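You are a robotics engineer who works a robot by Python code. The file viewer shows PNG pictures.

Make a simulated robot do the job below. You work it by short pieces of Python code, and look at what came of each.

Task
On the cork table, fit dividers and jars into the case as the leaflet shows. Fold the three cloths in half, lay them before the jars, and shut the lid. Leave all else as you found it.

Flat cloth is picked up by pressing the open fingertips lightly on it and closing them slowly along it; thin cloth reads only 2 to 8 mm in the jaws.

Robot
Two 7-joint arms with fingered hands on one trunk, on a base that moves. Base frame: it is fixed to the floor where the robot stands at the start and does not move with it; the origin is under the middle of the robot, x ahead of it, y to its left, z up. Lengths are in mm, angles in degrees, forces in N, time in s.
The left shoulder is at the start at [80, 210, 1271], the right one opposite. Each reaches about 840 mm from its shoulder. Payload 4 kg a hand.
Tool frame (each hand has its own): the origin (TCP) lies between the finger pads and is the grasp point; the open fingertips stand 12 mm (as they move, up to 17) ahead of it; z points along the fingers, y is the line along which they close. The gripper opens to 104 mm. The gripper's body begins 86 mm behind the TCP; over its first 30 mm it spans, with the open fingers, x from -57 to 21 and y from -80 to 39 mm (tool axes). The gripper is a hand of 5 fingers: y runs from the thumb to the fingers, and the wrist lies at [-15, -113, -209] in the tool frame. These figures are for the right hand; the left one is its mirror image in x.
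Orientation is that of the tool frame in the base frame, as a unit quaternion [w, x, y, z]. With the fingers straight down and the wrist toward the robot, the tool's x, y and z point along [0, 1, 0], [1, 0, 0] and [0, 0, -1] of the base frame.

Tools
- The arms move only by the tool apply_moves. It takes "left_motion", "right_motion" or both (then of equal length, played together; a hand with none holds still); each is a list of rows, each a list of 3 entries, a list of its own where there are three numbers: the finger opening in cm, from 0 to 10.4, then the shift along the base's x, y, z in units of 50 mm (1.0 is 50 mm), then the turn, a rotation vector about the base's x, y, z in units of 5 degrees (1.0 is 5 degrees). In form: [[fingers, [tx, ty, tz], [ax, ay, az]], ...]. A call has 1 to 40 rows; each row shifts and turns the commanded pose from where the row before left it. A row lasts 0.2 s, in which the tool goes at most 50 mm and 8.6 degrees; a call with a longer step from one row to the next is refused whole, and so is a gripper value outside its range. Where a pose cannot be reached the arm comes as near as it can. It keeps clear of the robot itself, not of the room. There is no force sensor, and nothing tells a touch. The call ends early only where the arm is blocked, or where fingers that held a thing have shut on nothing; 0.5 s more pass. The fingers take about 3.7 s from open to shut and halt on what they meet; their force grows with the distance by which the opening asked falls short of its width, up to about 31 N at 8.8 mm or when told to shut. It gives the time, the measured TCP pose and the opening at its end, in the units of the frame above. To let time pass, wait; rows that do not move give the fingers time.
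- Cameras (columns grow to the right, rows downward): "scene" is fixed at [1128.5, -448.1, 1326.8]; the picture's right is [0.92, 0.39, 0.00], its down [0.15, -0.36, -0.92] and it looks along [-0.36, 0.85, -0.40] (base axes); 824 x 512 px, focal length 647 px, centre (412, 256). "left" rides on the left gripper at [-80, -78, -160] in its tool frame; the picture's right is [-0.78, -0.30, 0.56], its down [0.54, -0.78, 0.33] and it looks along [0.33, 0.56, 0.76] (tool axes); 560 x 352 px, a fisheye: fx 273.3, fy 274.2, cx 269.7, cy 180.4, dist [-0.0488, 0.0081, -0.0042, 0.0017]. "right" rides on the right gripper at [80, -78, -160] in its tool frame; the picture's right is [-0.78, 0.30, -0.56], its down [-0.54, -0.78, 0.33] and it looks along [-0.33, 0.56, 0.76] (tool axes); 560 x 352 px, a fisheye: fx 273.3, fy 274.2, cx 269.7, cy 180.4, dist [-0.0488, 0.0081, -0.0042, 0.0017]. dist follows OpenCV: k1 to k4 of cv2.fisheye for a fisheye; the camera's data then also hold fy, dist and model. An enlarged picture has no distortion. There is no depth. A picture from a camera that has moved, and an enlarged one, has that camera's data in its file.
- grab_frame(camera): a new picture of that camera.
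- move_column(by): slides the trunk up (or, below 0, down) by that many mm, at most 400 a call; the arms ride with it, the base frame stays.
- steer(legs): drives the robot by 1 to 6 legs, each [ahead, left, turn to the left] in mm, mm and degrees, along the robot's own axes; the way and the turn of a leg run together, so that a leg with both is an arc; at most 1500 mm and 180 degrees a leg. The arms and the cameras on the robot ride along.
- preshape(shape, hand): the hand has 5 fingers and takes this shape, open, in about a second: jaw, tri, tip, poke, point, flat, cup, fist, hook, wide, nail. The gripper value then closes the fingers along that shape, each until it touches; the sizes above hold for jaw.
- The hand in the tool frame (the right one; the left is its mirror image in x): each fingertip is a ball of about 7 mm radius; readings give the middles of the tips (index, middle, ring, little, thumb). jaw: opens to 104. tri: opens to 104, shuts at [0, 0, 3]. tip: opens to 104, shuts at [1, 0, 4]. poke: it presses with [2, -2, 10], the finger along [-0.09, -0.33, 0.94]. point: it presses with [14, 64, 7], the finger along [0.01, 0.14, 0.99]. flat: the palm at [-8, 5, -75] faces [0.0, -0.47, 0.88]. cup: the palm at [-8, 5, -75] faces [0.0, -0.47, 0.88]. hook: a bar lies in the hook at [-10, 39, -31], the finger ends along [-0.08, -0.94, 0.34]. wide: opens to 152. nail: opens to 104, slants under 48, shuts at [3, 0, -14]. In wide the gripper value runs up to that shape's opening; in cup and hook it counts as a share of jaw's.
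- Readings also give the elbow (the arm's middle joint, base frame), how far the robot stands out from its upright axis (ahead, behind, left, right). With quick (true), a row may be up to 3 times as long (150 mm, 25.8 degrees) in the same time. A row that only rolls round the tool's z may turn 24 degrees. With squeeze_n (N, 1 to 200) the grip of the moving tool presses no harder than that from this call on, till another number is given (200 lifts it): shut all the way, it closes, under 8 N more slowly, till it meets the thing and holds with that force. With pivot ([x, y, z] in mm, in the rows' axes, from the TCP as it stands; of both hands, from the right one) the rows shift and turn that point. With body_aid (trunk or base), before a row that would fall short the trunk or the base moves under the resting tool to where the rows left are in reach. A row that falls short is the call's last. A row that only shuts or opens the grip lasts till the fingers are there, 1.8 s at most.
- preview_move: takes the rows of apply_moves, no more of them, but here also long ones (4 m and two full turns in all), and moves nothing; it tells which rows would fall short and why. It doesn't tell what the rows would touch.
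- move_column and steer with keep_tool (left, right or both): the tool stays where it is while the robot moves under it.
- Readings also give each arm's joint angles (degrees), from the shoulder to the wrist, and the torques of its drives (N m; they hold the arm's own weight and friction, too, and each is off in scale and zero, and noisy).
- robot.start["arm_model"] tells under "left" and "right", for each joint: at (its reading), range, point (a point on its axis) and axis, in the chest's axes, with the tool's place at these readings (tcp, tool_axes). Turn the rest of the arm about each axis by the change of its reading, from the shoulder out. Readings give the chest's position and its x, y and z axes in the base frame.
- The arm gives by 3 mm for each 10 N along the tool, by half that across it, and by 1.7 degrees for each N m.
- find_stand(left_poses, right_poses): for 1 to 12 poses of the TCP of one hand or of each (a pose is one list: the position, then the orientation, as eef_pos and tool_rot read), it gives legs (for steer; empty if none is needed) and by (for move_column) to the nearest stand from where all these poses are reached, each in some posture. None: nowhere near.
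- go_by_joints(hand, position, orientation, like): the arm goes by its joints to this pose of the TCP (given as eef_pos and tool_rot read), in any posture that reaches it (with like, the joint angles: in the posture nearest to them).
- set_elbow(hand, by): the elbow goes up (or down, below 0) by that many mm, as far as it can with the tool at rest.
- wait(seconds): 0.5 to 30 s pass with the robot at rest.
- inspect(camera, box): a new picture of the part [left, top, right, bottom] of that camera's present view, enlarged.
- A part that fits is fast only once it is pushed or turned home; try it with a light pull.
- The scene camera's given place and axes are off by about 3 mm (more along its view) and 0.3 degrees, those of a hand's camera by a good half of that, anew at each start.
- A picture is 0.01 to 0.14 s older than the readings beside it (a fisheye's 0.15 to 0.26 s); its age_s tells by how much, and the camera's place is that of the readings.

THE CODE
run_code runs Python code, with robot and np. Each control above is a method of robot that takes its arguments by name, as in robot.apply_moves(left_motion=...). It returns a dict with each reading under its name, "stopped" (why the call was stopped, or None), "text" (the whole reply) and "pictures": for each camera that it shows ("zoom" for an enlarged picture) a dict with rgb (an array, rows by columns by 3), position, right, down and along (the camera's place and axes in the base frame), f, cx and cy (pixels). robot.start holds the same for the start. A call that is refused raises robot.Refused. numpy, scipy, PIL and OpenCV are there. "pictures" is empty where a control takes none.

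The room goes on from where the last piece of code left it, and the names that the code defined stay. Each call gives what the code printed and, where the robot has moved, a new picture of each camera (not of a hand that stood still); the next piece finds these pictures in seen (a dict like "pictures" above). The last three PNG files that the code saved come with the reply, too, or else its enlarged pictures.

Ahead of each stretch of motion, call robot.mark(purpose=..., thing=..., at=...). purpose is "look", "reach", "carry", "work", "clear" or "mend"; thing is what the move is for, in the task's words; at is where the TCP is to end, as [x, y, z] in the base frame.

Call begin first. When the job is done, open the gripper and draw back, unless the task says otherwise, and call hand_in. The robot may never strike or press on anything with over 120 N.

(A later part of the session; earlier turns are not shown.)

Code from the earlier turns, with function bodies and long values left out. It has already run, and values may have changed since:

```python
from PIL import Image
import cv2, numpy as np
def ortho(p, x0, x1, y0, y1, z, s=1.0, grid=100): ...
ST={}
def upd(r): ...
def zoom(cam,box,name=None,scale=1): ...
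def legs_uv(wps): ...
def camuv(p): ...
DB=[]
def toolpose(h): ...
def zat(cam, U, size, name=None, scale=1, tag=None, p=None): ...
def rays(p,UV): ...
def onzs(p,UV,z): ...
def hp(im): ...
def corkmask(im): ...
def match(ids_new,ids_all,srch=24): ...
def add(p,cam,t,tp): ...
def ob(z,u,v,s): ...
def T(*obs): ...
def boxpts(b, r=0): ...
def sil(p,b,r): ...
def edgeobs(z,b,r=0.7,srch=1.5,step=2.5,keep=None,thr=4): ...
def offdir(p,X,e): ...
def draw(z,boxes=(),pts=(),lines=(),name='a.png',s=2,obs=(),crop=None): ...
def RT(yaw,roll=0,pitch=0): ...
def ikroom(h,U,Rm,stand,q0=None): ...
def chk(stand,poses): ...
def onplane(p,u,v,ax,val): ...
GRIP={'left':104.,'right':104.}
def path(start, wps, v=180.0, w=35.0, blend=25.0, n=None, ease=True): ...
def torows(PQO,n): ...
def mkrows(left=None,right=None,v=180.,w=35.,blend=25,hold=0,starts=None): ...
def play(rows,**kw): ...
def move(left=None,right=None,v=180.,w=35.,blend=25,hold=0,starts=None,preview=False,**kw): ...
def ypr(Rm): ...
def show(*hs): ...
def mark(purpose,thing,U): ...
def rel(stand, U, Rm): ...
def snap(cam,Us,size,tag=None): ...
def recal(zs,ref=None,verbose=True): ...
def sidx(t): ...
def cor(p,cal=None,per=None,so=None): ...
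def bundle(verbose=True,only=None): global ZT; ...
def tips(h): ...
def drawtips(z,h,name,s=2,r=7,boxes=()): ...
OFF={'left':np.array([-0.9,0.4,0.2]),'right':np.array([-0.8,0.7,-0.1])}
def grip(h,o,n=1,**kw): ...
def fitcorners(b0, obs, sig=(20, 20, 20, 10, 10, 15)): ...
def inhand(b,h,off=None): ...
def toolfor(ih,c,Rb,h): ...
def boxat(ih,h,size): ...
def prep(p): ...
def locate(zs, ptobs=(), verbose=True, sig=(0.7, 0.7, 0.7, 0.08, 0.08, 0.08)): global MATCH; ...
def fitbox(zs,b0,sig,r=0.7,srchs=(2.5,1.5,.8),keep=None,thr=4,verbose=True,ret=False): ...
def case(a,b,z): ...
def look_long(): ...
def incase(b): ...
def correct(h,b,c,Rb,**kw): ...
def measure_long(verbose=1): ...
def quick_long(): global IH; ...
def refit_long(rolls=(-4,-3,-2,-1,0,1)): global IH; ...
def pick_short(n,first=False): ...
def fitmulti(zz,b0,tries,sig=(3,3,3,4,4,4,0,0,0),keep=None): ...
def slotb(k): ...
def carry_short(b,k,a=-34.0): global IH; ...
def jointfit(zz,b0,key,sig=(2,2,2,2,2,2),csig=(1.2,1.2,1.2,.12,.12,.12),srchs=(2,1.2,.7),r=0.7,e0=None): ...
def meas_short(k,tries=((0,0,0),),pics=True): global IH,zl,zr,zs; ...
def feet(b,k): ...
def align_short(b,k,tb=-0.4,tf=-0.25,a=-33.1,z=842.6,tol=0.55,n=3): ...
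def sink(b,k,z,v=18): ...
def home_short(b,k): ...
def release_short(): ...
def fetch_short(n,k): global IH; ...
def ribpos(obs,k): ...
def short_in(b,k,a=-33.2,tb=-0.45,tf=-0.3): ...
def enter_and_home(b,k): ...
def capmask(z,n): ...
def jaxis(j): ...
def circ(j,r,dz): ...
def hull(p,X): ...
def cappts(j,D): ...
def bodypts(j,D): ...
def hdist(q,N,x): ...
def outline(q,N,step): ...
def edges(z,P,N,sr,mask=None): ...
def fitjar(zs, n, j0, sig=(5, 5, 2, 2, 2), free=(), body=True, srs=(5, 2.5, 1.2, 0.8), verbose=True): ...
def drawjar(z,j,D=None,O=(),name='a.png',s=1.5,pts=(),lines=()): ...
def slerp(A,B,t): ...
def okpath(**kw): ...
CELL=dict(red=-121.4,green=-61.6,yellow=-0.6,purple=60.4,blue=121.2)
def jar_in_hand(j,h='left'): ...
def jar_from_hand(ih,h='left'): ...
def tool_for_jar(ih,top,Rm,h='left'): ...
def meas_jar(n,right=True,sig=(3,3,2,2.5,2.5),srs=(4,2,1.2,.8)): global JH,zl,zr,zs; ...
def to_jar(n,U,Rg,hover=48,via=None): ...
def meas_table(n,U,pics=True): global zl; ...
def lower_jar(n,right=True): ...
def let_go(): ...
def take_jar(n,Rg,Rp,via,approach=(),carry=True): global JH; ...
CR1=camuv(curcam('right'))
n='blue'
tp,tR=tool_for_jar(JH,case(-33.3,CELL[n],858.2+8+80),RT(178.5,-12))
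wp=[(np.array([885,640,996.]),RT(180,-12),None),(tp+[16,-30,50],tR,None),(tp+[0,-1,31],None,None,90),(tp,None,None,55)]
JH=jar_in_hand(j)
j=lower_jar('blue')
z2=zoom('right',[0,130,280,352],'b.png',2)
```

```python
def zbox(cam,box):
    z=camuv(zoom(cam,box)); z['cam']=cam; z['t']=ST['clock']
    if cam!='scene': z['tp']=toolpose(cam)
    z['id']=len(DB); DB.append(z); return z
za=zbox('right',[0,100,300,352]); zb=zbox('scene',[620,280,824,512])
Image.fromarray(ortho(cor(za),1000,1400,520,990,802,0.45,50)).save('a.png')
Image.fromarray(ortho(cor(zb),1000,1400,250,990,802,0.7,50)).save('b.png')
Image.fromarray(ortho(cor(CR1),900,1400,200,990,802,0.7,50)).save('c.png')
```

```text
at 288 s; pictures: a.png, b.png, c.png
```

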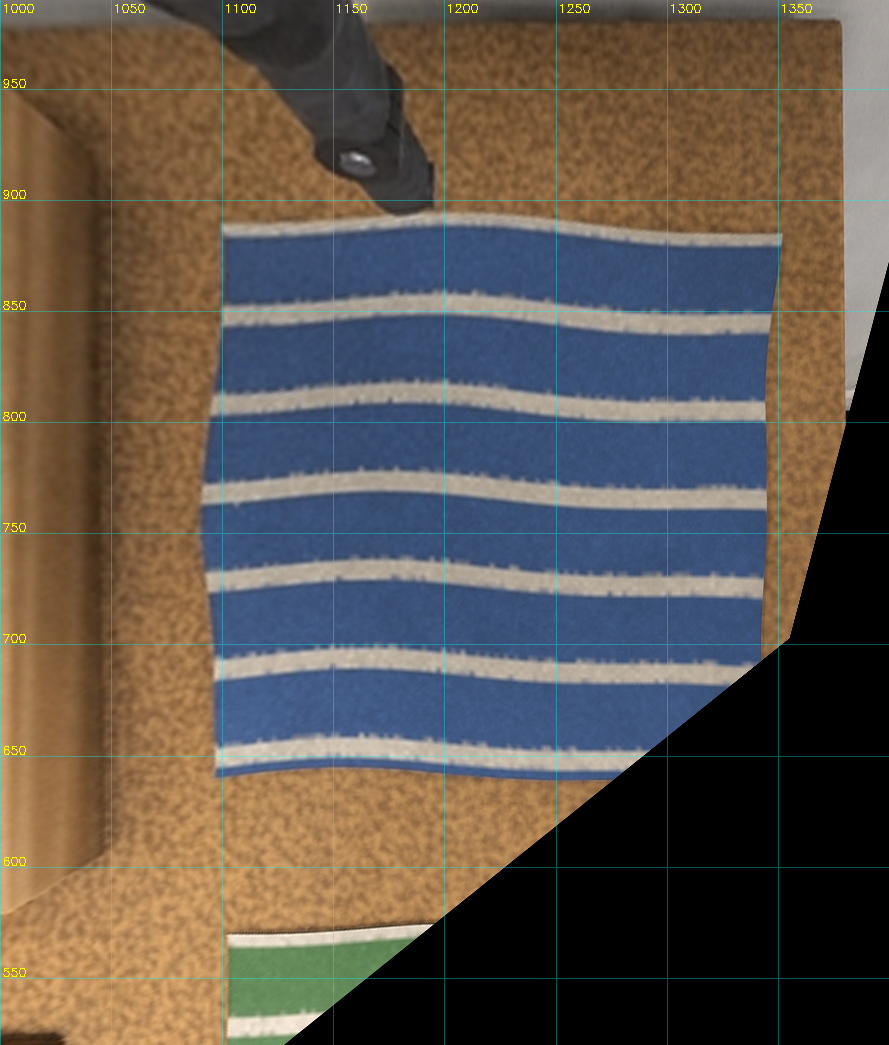

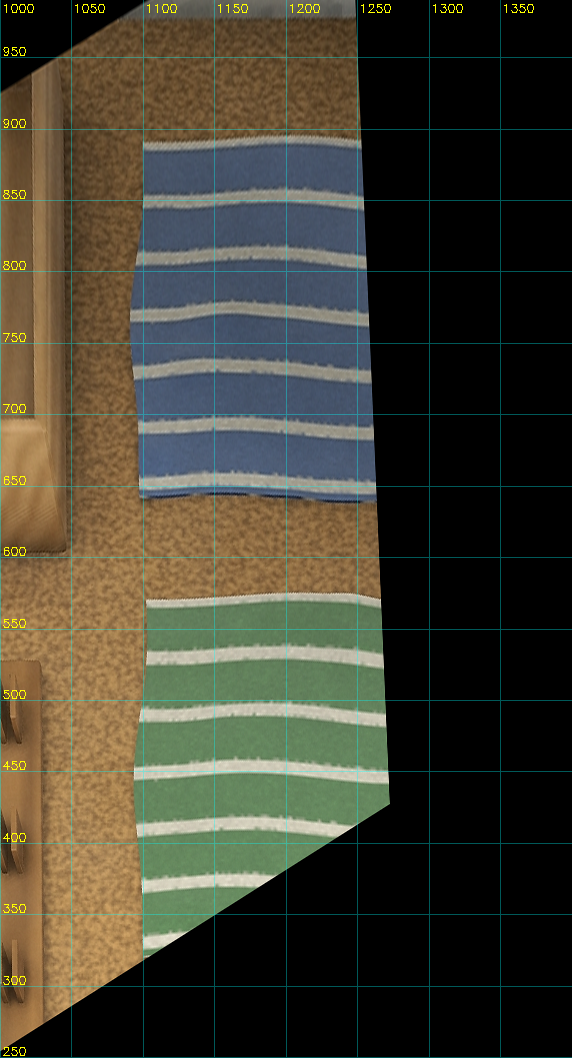

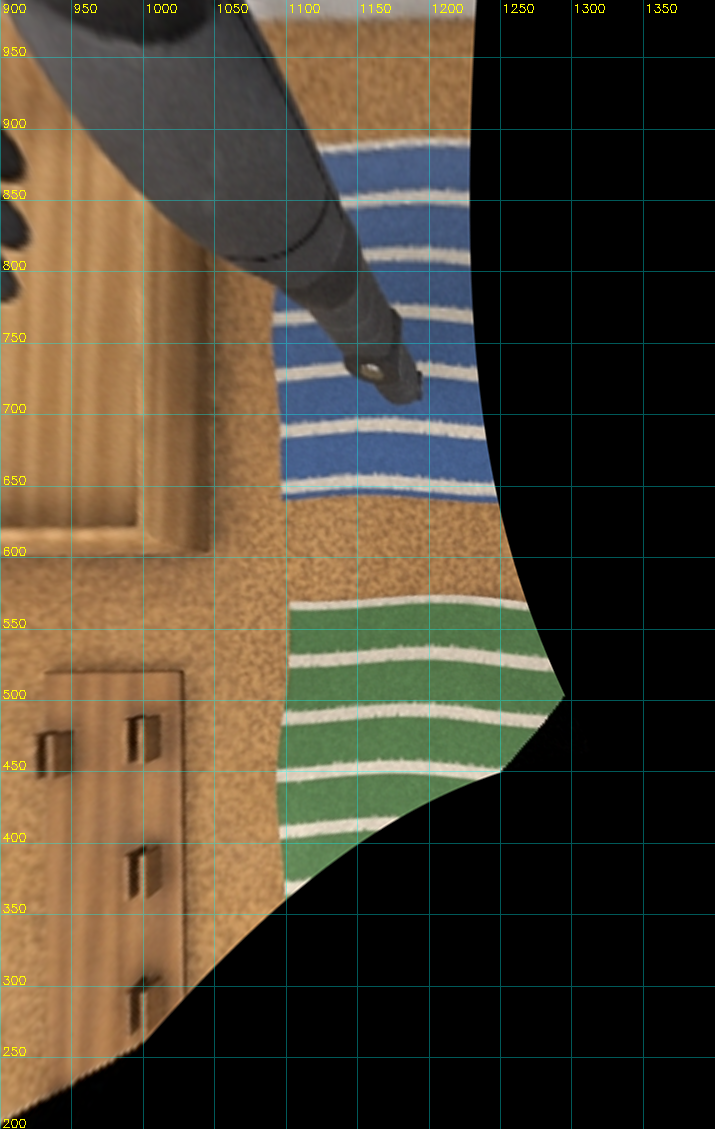

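```python
print({k:ST[k] for k in ST if k not in ('text','pictures')})
RL=lambda p=0: RT(175,-3,p); RR=lambda p=0: RT(185,3,p)
def both(n,u,vc,z,p=0,sep=105): return [(n,'left',[u,vc-sep,z],RL(p)),(n,'right',[u,vc+sep,z],RR(p))]
for st in ((1540,620,175,1330),(1570,620,175,1270)):
    chk(st,both('blue',1222,765,812)+both('blueup',1222,765,930)+both('green',1225,446,812)+both('greenup',1225,446,930)+both('rim',1040,761,925)+both('lay',935,761,826))
```

```text
{'stopped': None, 'clock': 288.2, 'left_eef_pos': [979.0, 721.7, 885.3], 'left_tool_rot': [0.076, -0.631, 0.77, 0.062], 'left_opening': 34.9, 'left_shape': 'tri', 'left_fingertips': [[-8.7, 25.7, 4.1], [7.7, 26.9, 3.5], [25.0, -3.8, -65.8], [36.8, -6.3, -70.9], [-0.4, -30.5, 3.7]], 'left_joint angles': [-31.4, 50.6, 18.4, 45.7, -36.5, -62.7, 55.9], 'left_joint torques': [0.07, 11.46, -1.3, 8.9, -0.7, 0.93, 0.03], 'left_elbow': [1239.0, 391.0, 1046.0], 'right_eef_pos': [1293.0, 622.9, 960.0], 'right_tool_rot': [-0.077, -0.567, 0.813, 0.107], 'right_opening': 103.7, 'right_shape': 'jaw', 'right_fingertips': [[6.0, 57.6, 2.5], [-11.2, 58.7, 3.9], [-28.3, 59.1, -0.1], [-42.5, 57.2, -19.1], [0.7, -59.0, 1.7]], 'right_joint angles': [-5.7, -17.6, -1.3, 136.4, 11.2, -67.9, -12.7], 'right_joint torques': [0.13, 0.9, 0.2, 5.23, 0.27, 0.87, -0.14], 'right_elbow': [1664.0, 438.0, 971.0], 'trunk travel left (down, up)': [-626.0, 214.0], 'robot x, y, heading': [1498.9, 284.8, 139.8], 'stands out': [730.0, 270.0, 300.0, 280.0], 'chest position': [1496.9, 290.8, 1250.8], 'chest axes': [[-0.7612, 0.6486, -0.0022], [-0.6486, -0.7612, 0.0006], [-0.0013, 0.0019, 1.0]], 'arm_model': {'left': {'at': [-95.57, -66.58, 146.29, 126.29, 80.68, -115.23, 20.73], 'range': [[-107.0, 107.0], [-66.0, 124.0], [-147.0, 147.0], [2.0, 147.0], [-164.0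, 164.0], [-115.0, 115.0], [-172.0, 172.0]], 'point': [[77.7, 207.5, 70.6], [77.8, 207.6, 0.6], [85.9, 289.9, -35.0], [93.1, 476.4, -133.3], [124.7, 427.6, -54.4], [209.8, 362.3, 119.2], [252.1, 362.3, 63.4]], 'axis': [[-0.0017, -0.0019, 1.0], [-0.9953, 0.0971, -0.0015], [-0.0898, -0.914, 0.3956], [0.8074, -0.2993, -0.5085], [-0.4169, 0.3204, -0.8506], [-0.2812, -0.9354, -0.2145], [-0.6042, -0.0011, 0.7969]], 'slides': [False, False, False, False, False, False, False], 'tcp': [323.9, 347.5, -89.7], 'tool_axes': [[-0.0009, 1.0, 0.0006], [1.0, 0.0009, 0.003], [0.003, 0.0006, -1.0]]}, 'right': {'at': [-68.47, 55.55, 35.53, 92.79, -50.72, -97.98, 10.34], 'range': [[-107.0, 107.0], [-66.0, 124.0], [-147.0, 147.0], [2.0, 147.0], [-164.0, 164.0], [-115.0, 115.0], [-172.0, 172.0]], 'point': [[77.7, -212.5, 69.8], [77.8, -212.4, -0.2], [105.1, -143.3, -50.9], [154.7, 13.8, -182.7], [214.4, 15.1, -105.0], [355.8, 51.1, 37.7], [398.0, 51.1, -18.1]], 'axis': [[0.0017, 0.0019, -1.0], [0.9303, -0.3669, 0.0009], [0.3035, 0.7681, -0.5638], [0.6373, -0.6035, -0.4792], [0.6927, 0.1762, 0.6993], [0.1422, -0.984, 0.1072], [0.6041, 0.0005, -0.7969]], 'slides': [False, False, False, False, False, False, False], 'tcp': [469.8, 66.3, -171.2], 'tool_axes': [[0.0009, 1.0, 0.0013], [1.0, -0.0009, 0.0028], [0.0028, 0.0013, -1.0]]}}, 'cut short': 'leg 1', "left joints allow a turn about the tool's z of": [100.0, -30.0], "right joints allow a turn about the tool's z of": [70.0, -70.0]}
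stand (1540, 620, 175, 1330)
  blue     left   [-15 -11 -34  92 -36 -58  60] err 0.0 0.0 elbow [1512  383 1040] wrist [1333  624 1020]
  blue     right  [ -6 -24  15 101  26 -45 -28] err 0.0 0.0 elbow [1622  835 1064] wrist [1333  906 1020]
  blueup   left   [-22  -7 -32 112 -31 -81  52] err 0.0 0.0 elbow [1485  387 1035] wrist [1333  624 1138]
  blueup   right  [  1 -22  14 123  22 -68 -23] err 0.0 0.0 elbow [1610  820 1059] wrist [1333  906 1138]
  green    left   [ -6 -32  29 102  40 -43 -37] err 0.0 0.0 elbow [1615  396 1084] wrist [1336  305 1020]
  green    right  [-35   2 -31  83 -31 -63  66] err 0.0 0.0 elbow [1481  850 1029] wrist [1336  587 1020]
  greenup  left   [  5 -28  31 123  36 -68 -33] err 0.0 0.0 elbow [1601  431 1074] wrist [1336  305 1138]
  greenup  right  [-38   6 -29 102 -26 -84  56] err 0.0 0.0 elbow [1462  837 1030] wrist [1336  587 1138]
  rim      left   [-22  17  -9  87 -14 -72  33] err 0.0 0.0 elbow [1379  449 1039] wrist [1151  620 1133]
  rim      right  [  5  14   1  92  12 -71 -16] err 0.0 0.0 elbow [1429  846 1034] wrist [1151  902 1133]
  lay      left   [-20  33  -3  46 -14 -45  31] err 0.0 0.0 elbow [1310  482 1069] wrist [1046  620 1034]
  lay      right  [  4  32   0  49  15 -46 -19] err 0.0 0.0 elbow [1342  859 1064] wrist [1046  902 1034]
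stand (1570, 620, 175, 1270)
  blue     left   [-19  -6 -28 100 -29 -68  52] err 0.0 0.0 elbow [1516  390  974] wrist [1333  624 1020]
  blue     right  [  0 -18  12 109  21 -59 -25] err 0.0 0.0 elbow [1621  824  990] wrist [1333  906 1020]
  blueup   left   [-28   4 -23 116 -25 -93  45] err 0.0 0.0 elbow [1467  414  970] wrist [1333  624 1138]
  blueup   right  [  5  -8  10 127  18 -85 -19] err 0.0 0.0 elbow [1572  823  976] wrist [1333  906 1138]
  green    left   [  4 -24  27 111  33 -59 -35] err 0.0 0.0 elbow [1610  427 1002] wrist [1336  305 1020]
  green    right  [-36   6 -27  90 -26 -72  57] err 0.0 0.0 elbow [1493  838  970] wrist [1336  587 1020]
  greenup  left   [ 15 -12  26 129  30 -88 -31] err 0.0 0.0 elbow [1553  442  981] wrist [1336  305 1138]
  greenup  right  [-41  15 -22 105 -22 -93  48] err 0.0 0.0 elbow [1457  808  975] wrist [1336  587 1138]
  rim      left   [-22  26  -7  88 -12 -80  28] err 0.0 0.0 elbow [1370  470  993] wrist [1151  620 1133]
  rim      right  [  5  24   0  91  11 -80 -13] err 0.0 0.0 elbow [1410  855  987] wrist [1151  902 1133]
  lay      left   [-19  39  -3  49 -11 -53  26] err 0.0 0.0 elbow [1316  488 1024] wrist [1046  620 1034]
  lay      right  [  3  38   0  51  12 -53 -16] err 0.0 0.0 elbow [1343  861 1021] wrist [1046  902 1034]
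at 288 s; pictures: none, as the robot has not moved
```

```python
RL=lambda p=0: RT(174,-4,p); RR=lambda p=0: RT(184,2,p)
SB=(1570,620,175,1250.8)
p,Rm=let_go()
tp,tR=rel(SB,[1140,575,950],RL()); print(tp.round())
mark('reach','blue cloth',[1220,661,812])
wp=[(p+[0,-2,22],None,62,80),(p+[30,-24,58],None,None),(tp,tR,44)]
assert okpath(left=wp,v=235,w=40)
move(left=wp,v=235,w=40)
r=robot.preshape(shape='tri',hand='right'); upd(r); GRIP['right']=104
r=robot.steer(legs=legs_uv([SB[:3]])); upd(r); print(r['stopped']); show('left'); show('right')
za=zbox('left',[150,0,560,352]); zb=zbox('right',[0,0,410,352])
Image.fromarray(ortho(cor(za),1000,1400,250,990,802,0.7,50)).save('a.png')
Image.fromarray(ortho(cor(zb),1000,1400,250,990,802,0.7,50)).save('b.png')
z=zoom('scene',[480,200,720,380],'c.png',1.5)
```

```text
[1018.  683.  950.]
None
t 295.2 stopped None base [1575.1  618.2  174.3] chest z 1250.2
  left [1142.   575.8  951.2] yaw,roll,pitch [173.5  -3.7   0.1] open 43.9 q [-41  10  20 121 -12 -93  16] elbow [1451  448  951]
t 295.2 stopped None base [1575.1  618.2  174.3] chest z 1250.2
  right [1210.2  778.3  960.2] yaw,roll,pitch [194.5   0.2  15.1] open 102.3 q [ -6 -17  -1 136  11 -68 -13] elbow [1618  838  970]
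at 295 s; pictures: scene, right, left, a.png, b.png, c.png
```

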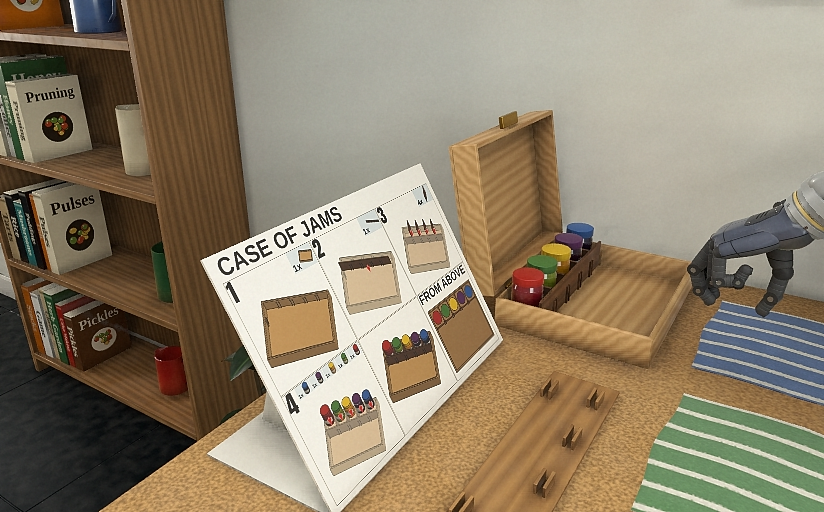

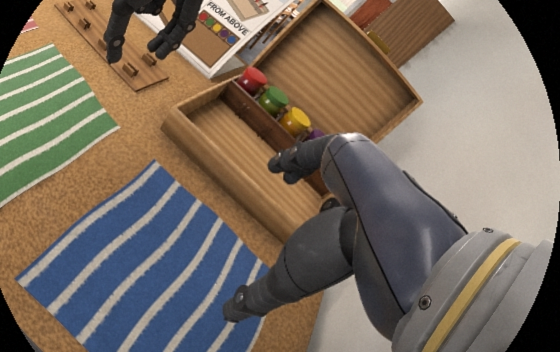

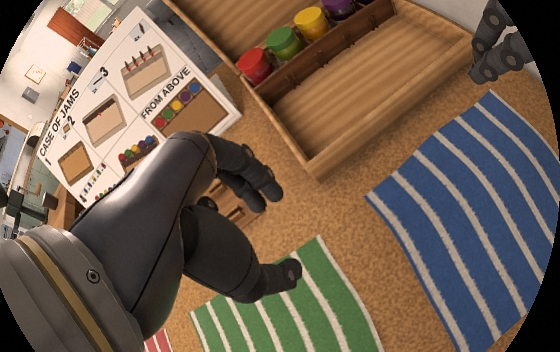

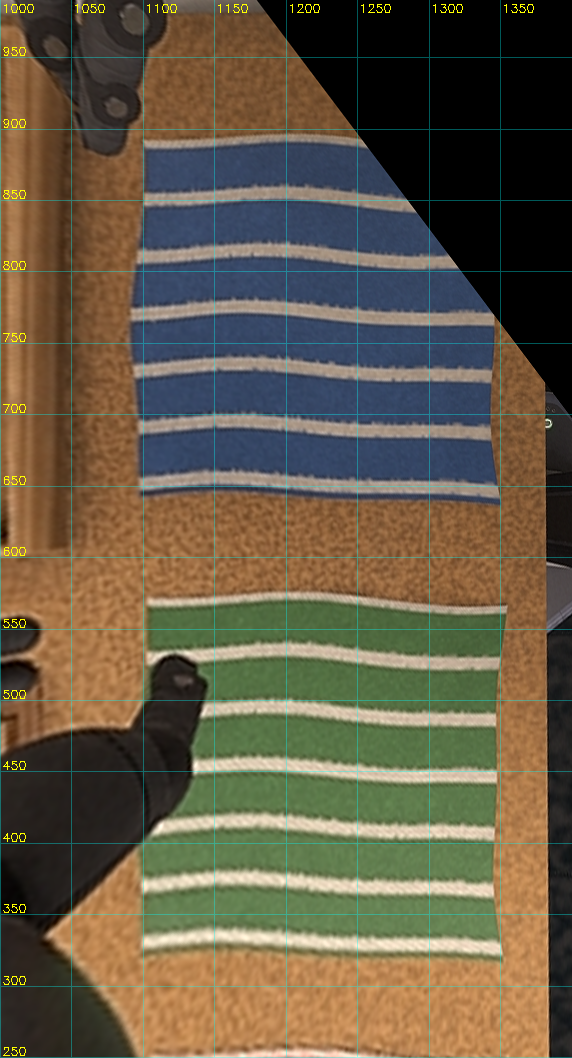

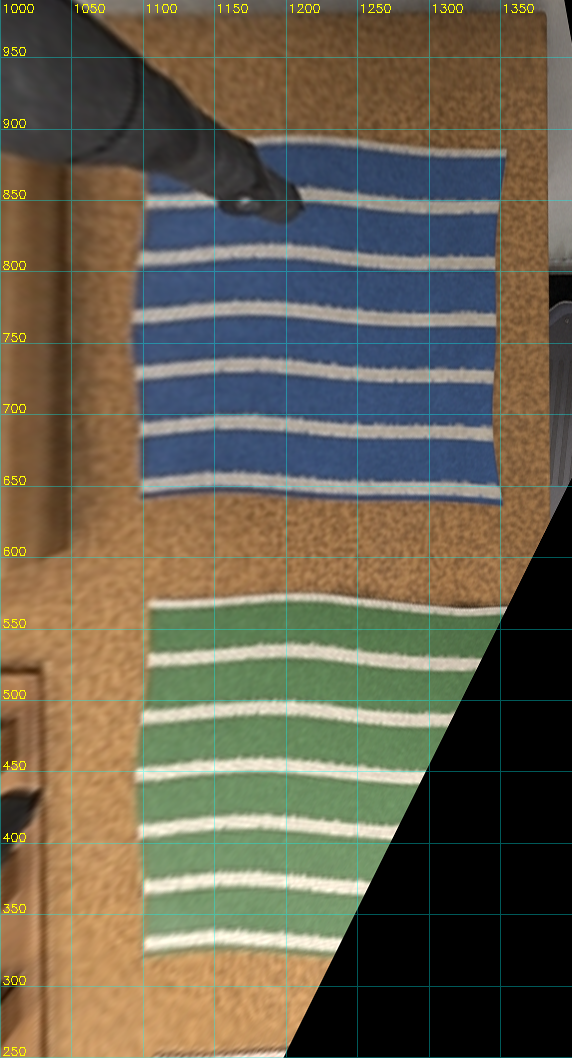

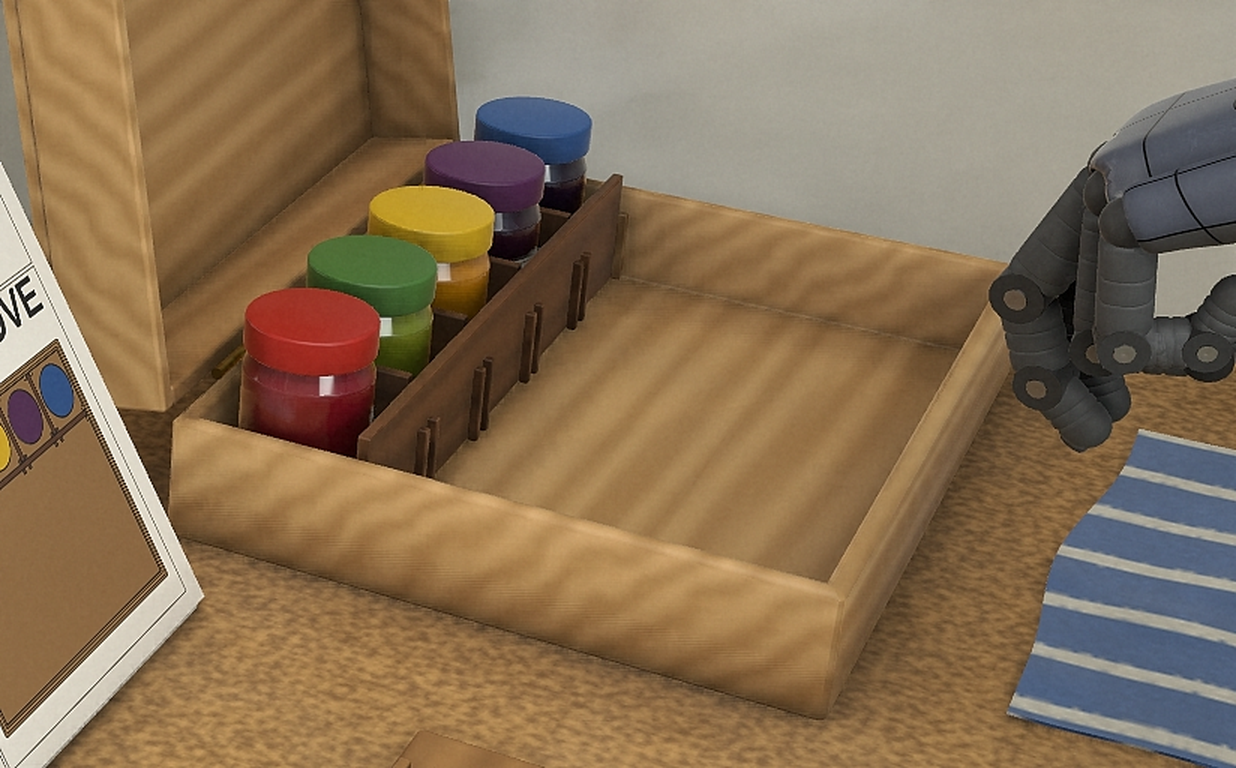

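```python
p,Rm=toolpose('left'); print(ST['left_fingertips'],ST['right_fingertips'])
z=zat('scene',p+[0,0,15],150)
L=[(p+OFF['left']+Rm@[x,-60,h],p+OFF['left']+Rm@[x,60,h]) for x,h in ((0,0),(0,10),(0,15))]+[(p+OFF['left']+Rm@[40,-30,h],p+OFF['left']+Rm@[40,50,h]) for h in (-40,)]
draw(z,pts=tips('left')+OFF['left'],lines=L,name='a.png',s=1.5)
z=zat('right',p+[0,0,15],150); draw(z,pts=tips('left')+OFF['left'],lines=L,name='b.png',s=2)
z=zbox('scene',[640,330,760,420]); draw(z,name='c.png',s=1.5)
```

```text
[[-8.9, 28.5, 4.4], [9.0, 29.5, 3.8], [24.8, -7.1, -54.8], [36.4, -7.5, -62.5], [-0.7, -30.2, 2.3]] [[7.8, 58.2, 3.4], [-8.0, 59.3, 3.8], [-24.7, -7.9, -55.4], [-36.4, -7.7, -61.8], [0.2, -60.6, 2.1]]
at 295 s; pictures: a.png, b.png, c.png
```

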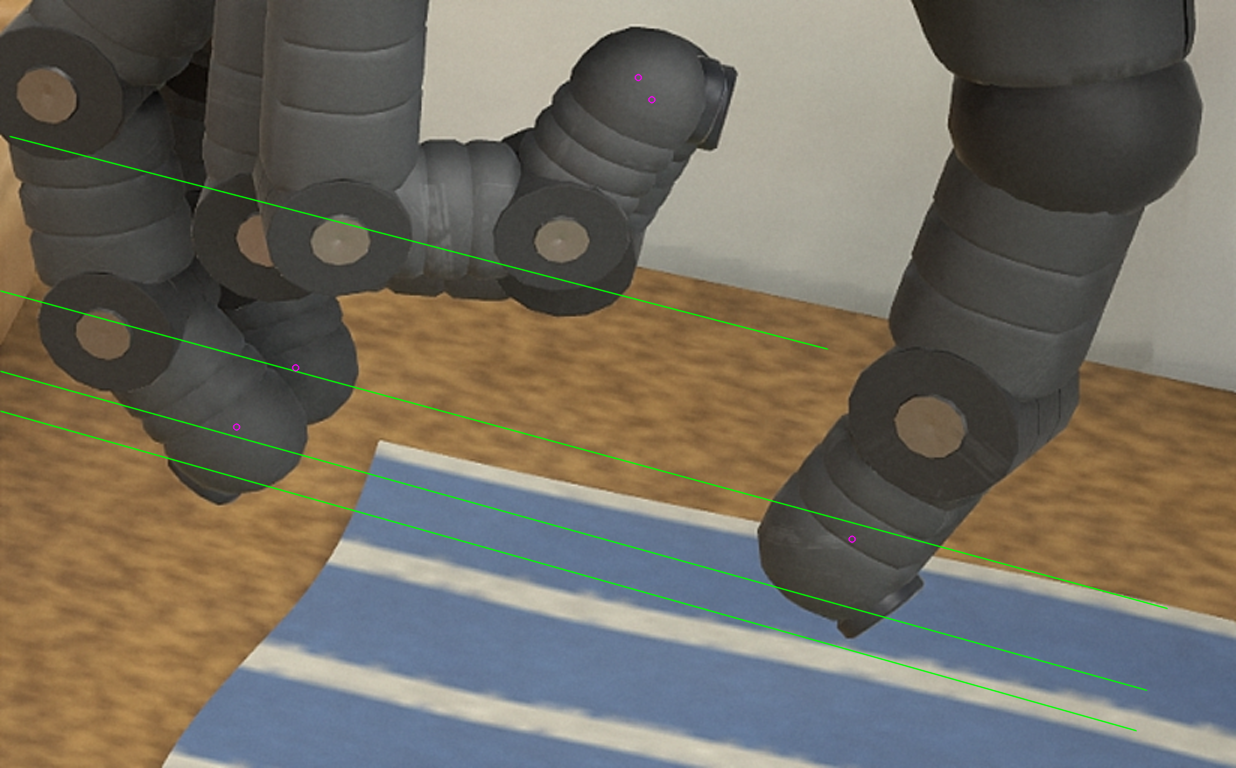

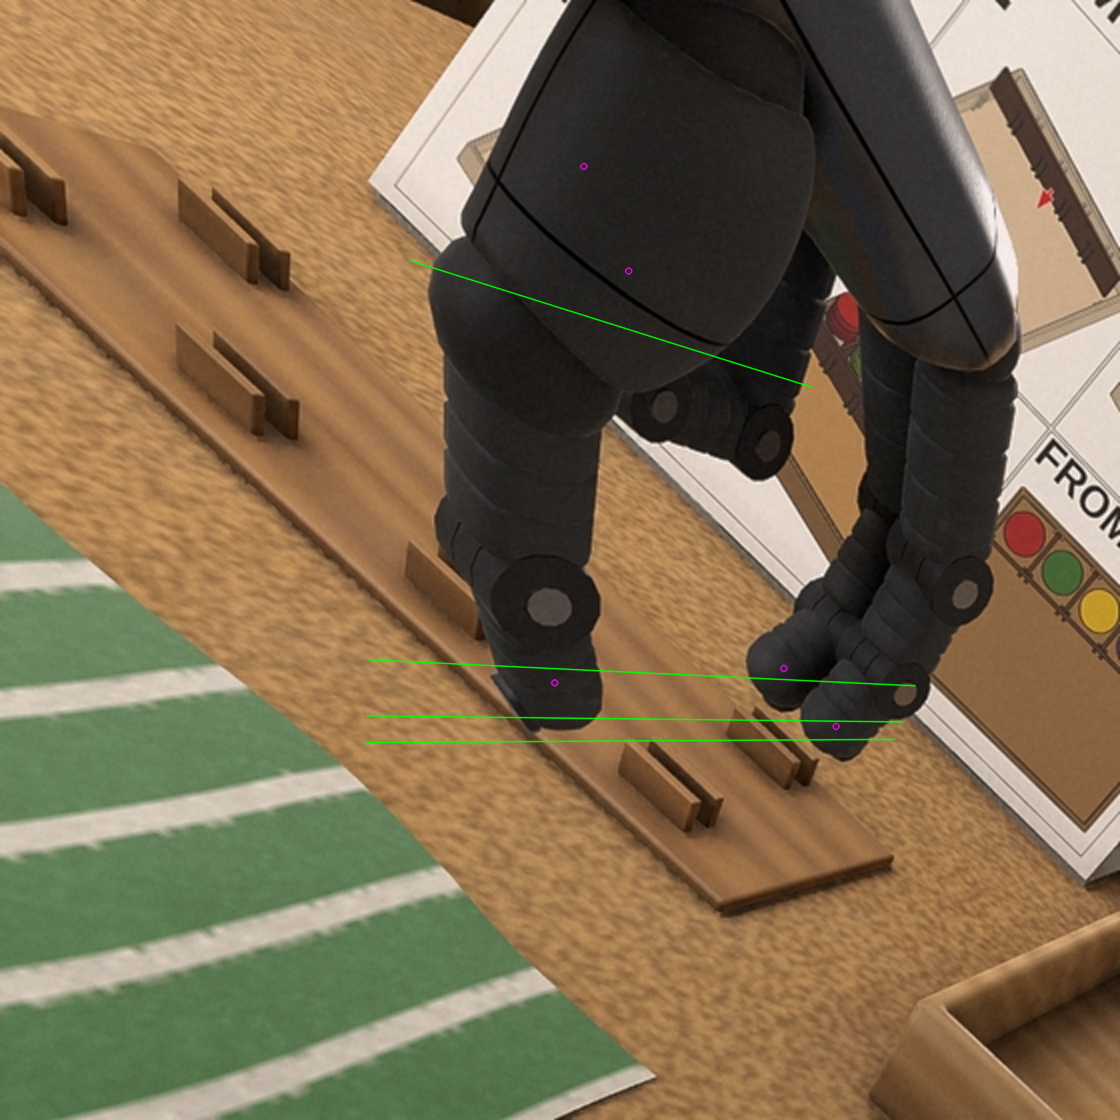

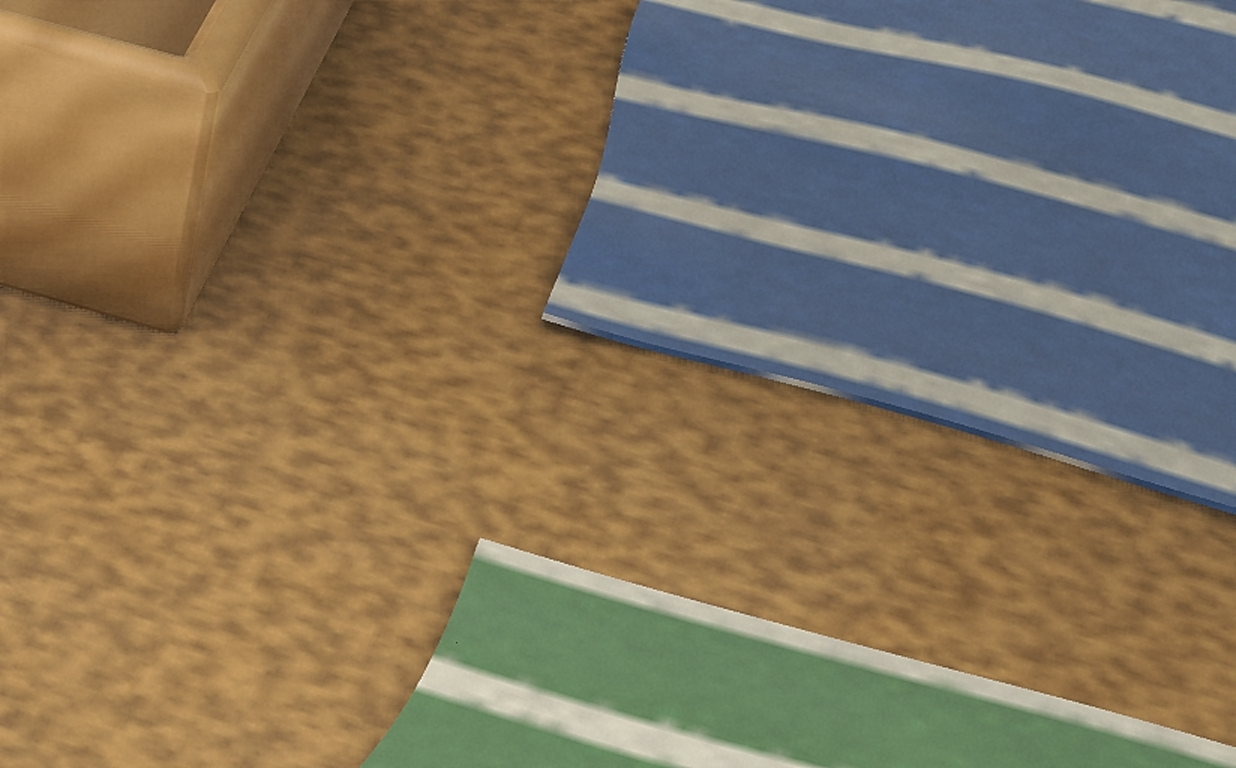

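```python
def pair(uL,vL,uR,vR,z,o=None,s=None,pitch=0):
    a=(np.array([uL,vL,z])-OFF['left']*[1,1,0],RL(pitch),o); b=(np.array([uR,vR,z])-OFF['right']*[1,1,0],RR(pitch),o)
    return (a+((s,) if s else ()),b+((s,) if s else ()))
def two(W): return dict(left=[w[0] for w in W],right=[w[1] for w in W])
PB=(1222.5,663,1226.5,873)
W1=[pair(*PB,850,54)]
W2=[pair(*PB,820,54,70),pair(*PB,812.8,54,20)]
r1,op=mkrows(**two(W1),v=170,w=30)
st={h:(W1[0][i][0],W1[0][i][1]) for i,h in enumerate(('left','right'))}
G0=dict(GRIP); GRIP.update(op); r2,op=mkrows(**two(W2),starts=st,blend=15,hold=2); GRIP.update(G0)
rows={k:r1[k]+r2[k] for k in r1}
r=robot.preview_move(**rows); print(len(rows['left_motion']),r['text'][:600])
if 'every row' in r['text']:
    mark('reach','blue cloth',W2[-1][0][0]); play(rows); GRIP.update(op); show('left'); show('right')
    print(ST['left_fingertips'],ST['right_fingertips'])
    zat('left',toolpose('left')[0],150,'a.png',1.5); zat('right',toolpose('right')[0],150,'b.png',1.5); zoom('scene',[680,250,824,400],'c.png',1.3)
```

```text
13 every row is in reach
left fingertips at the last pose, as now bent (base frame): [[1294.0, 457.0, 808.0], [1289.0, 440.0, 807.0], [1318.0, 411.0, 865.0], [1316.0, 399.0, 871.0], [1348.0, 432.0, 809.0]]
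right fingertips at the last pose, as now bent (base frame): [[1301.0, 643.0, 810.0], [1302.0, 660.0, 808.0], [1370.0, 671.0, 867.0], [1371.0, 682.0, 872.0], [1419.0, 639.0, 811.0]]
t 297.8 stopped None base [1575.2  618.3  174.3] chest z 1250.3
  left [1223.2  662.3  813.4] yaw,roll,pitch [173.9  -3.9   0.1] open 53.3 q [-55  -6   4 105 -26 -73  54] elbow [1495  376  954]
t 297.8 stopped None base [1575.2  618.3  174.3] chest z 1250.3
  right [1226.8  871.7  813.6] yaw,roll,pitch [184.3   2.1   0.2] open 53.1 q [  1 -19  10 114  19 -62 -23] elbow [1624  821  973]
[[-9.2, 33.5, 3.6], [7.9, 33.6, 4.3], [24.8, -7.1, -54.8], [36.4, -7.5, -62.5], [0.0, -34.9, 2.7]] [[7.9, 32.8, 4.3], [-8.8, 33.4, 4.0], [-25.3, -6.9, -54.4], [-35.9, -8.4, -62.1], [-0.6, -34.8, 3.1]]
at 298 s; pictures: scene, right, left, a.png, b.png, c.png
```

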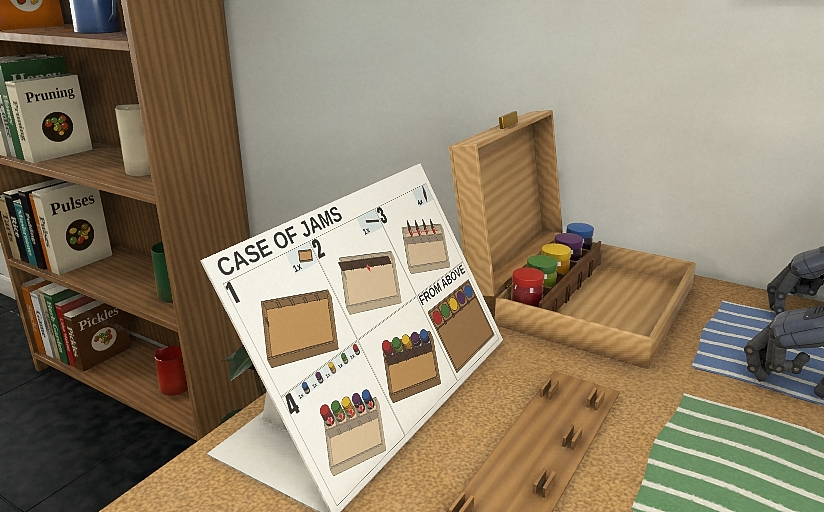

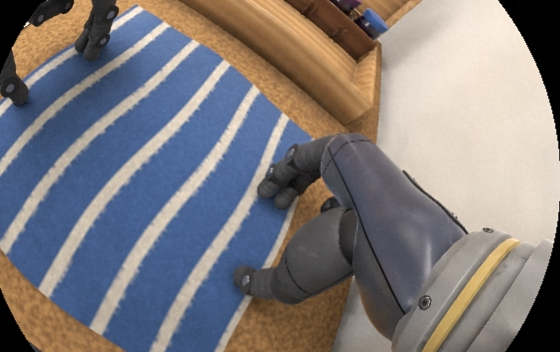

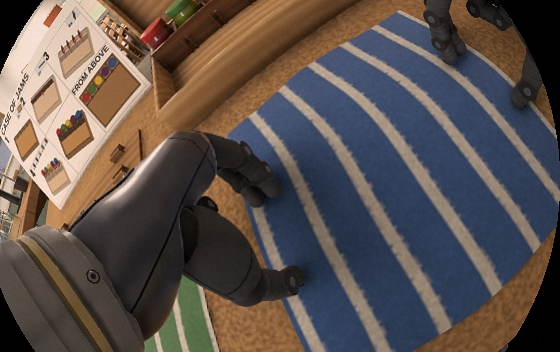

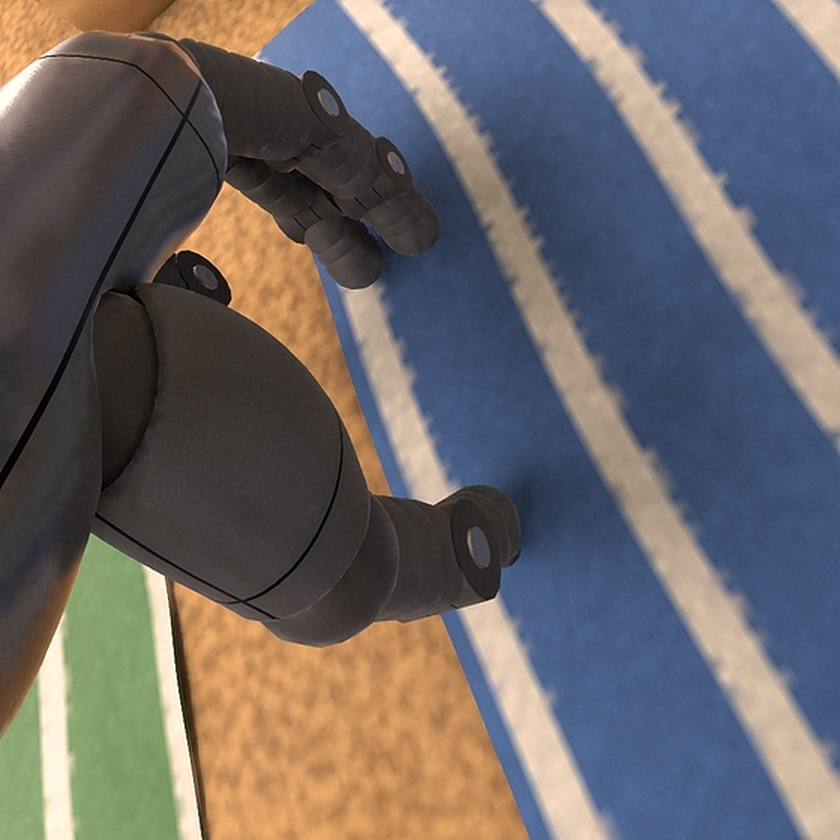

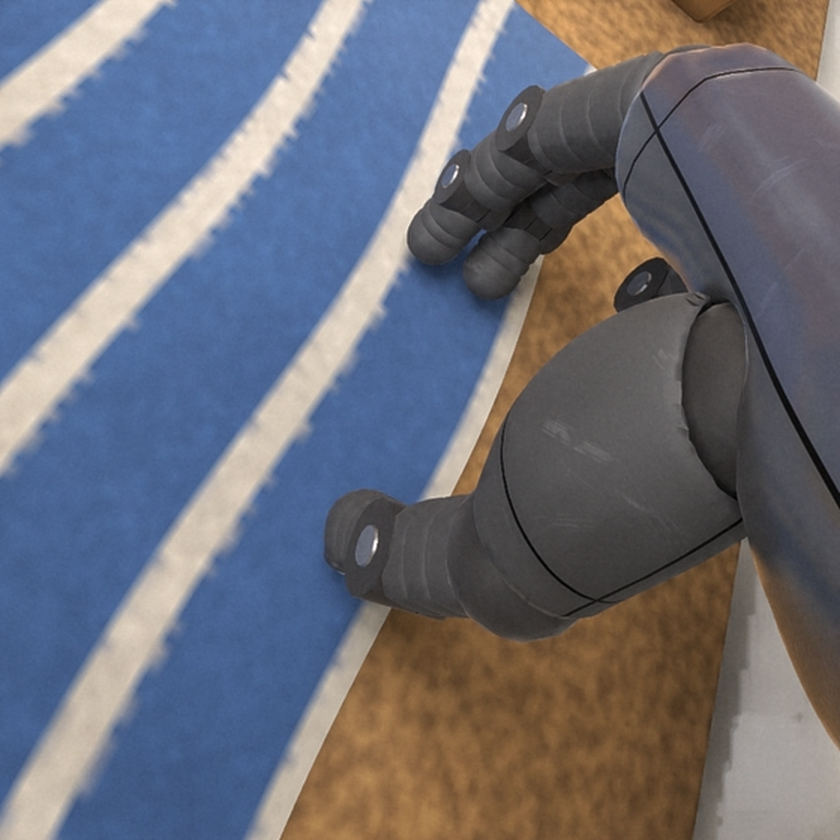

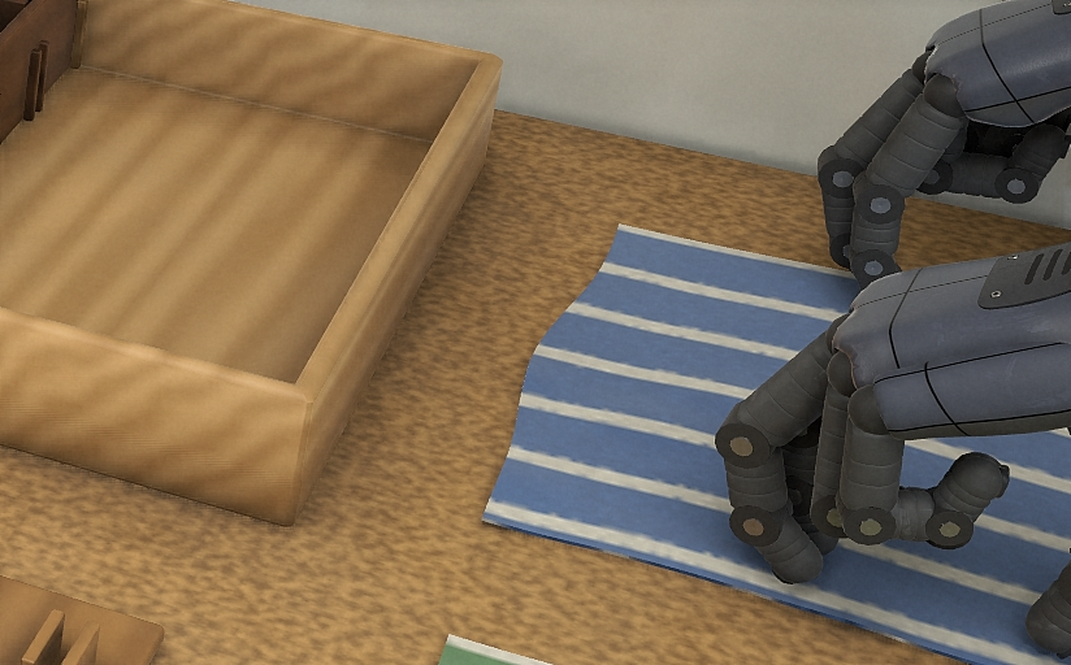

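```python
print(ST['left_joint torques'],ST['right_joint torques'])
def pinch(o0,o1,dz=0,step=3.6,extra=0):
    n=max(1,int(round((o0-o1)/step))); os_=np.linspace(o0,o1,n+1)[1:]
    rows=([[o0/10,[0,0,dz/50],[0,0,0]]] if dz else [])+[[float(o)/10,[0,0,0],[0,0,0]] for o in os_]+[[o1/10,[0,0,0],[0,0,0]]]*extra
    r=play(dict(left_motion=rows,right_motion=rows)); GRIP.update(left=o1,right=o1); return r
mark('work','blue cloth',toolpose('left')[0])
pinch(54,32.4,dz=-1.5); show('left'); show('right')
print(ST['left_joint torques'],ST['right_joint torques'])
print(ST['left_fingertips'],ST['right_fingertips'])
zat('left',toolpose('left')[0]+[0,80,0],290,'a.png',1.5); zat('right',toolpose('right')[0]-[0,80,0],290,'b.png',1.5); zoom('scene',[680,250,824,420],'c.png',1.3)
```

```text
[-0.01, 1.92, -0.27, 7.0, -0.42, 0.25, 0.08] [0.17, 1.16, 0.81, 5.46, 0.2, 0.57, -0.16]
t 301.8 stopped None base [1575.1  618.3  174.3] chest z 1250.3
  left [1222.3  662.1  812.7] yaw,roll,pitch [173.9  -3.9   0.2] open 27.7 q [-55  -6   4 105 -26 -73  54] elbow [1495  376  954]
t 301.8 stopped None base [1575.1  618.3  174.3] chest z 1250.3
  right [1226.4  871.7  813.3] yaw,roll,pitch [184.2   2.    0.3] open 34.6 q [  1 -19  10 114  19 -61 -23] elbow [1625  821  973]
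[-0.14, 1.73, -0.46, 5.94, 0.03, -0.21, 0.0] [0.08, -0.37, 0.55, 3.99, 0.06, -0.1, -0.2]
[[-9.0, 21.5, 2.6], [9.1, 21.3, 2.6], [25.2, -7.0, -60.6], [36.0, -7.5, -65.4], [-0.1, -17.0, 2.0]] [[9.2, 24.5, 4.4], [-9.1, 25.4, 3.5], [-25.1, -7.1, -56.6], [-35.9, -8.4, -62.1], [-0.7, -24.2, 3.3]]
at 302 s; pictures: scene, right, left, a.png, b.png, c.png
```

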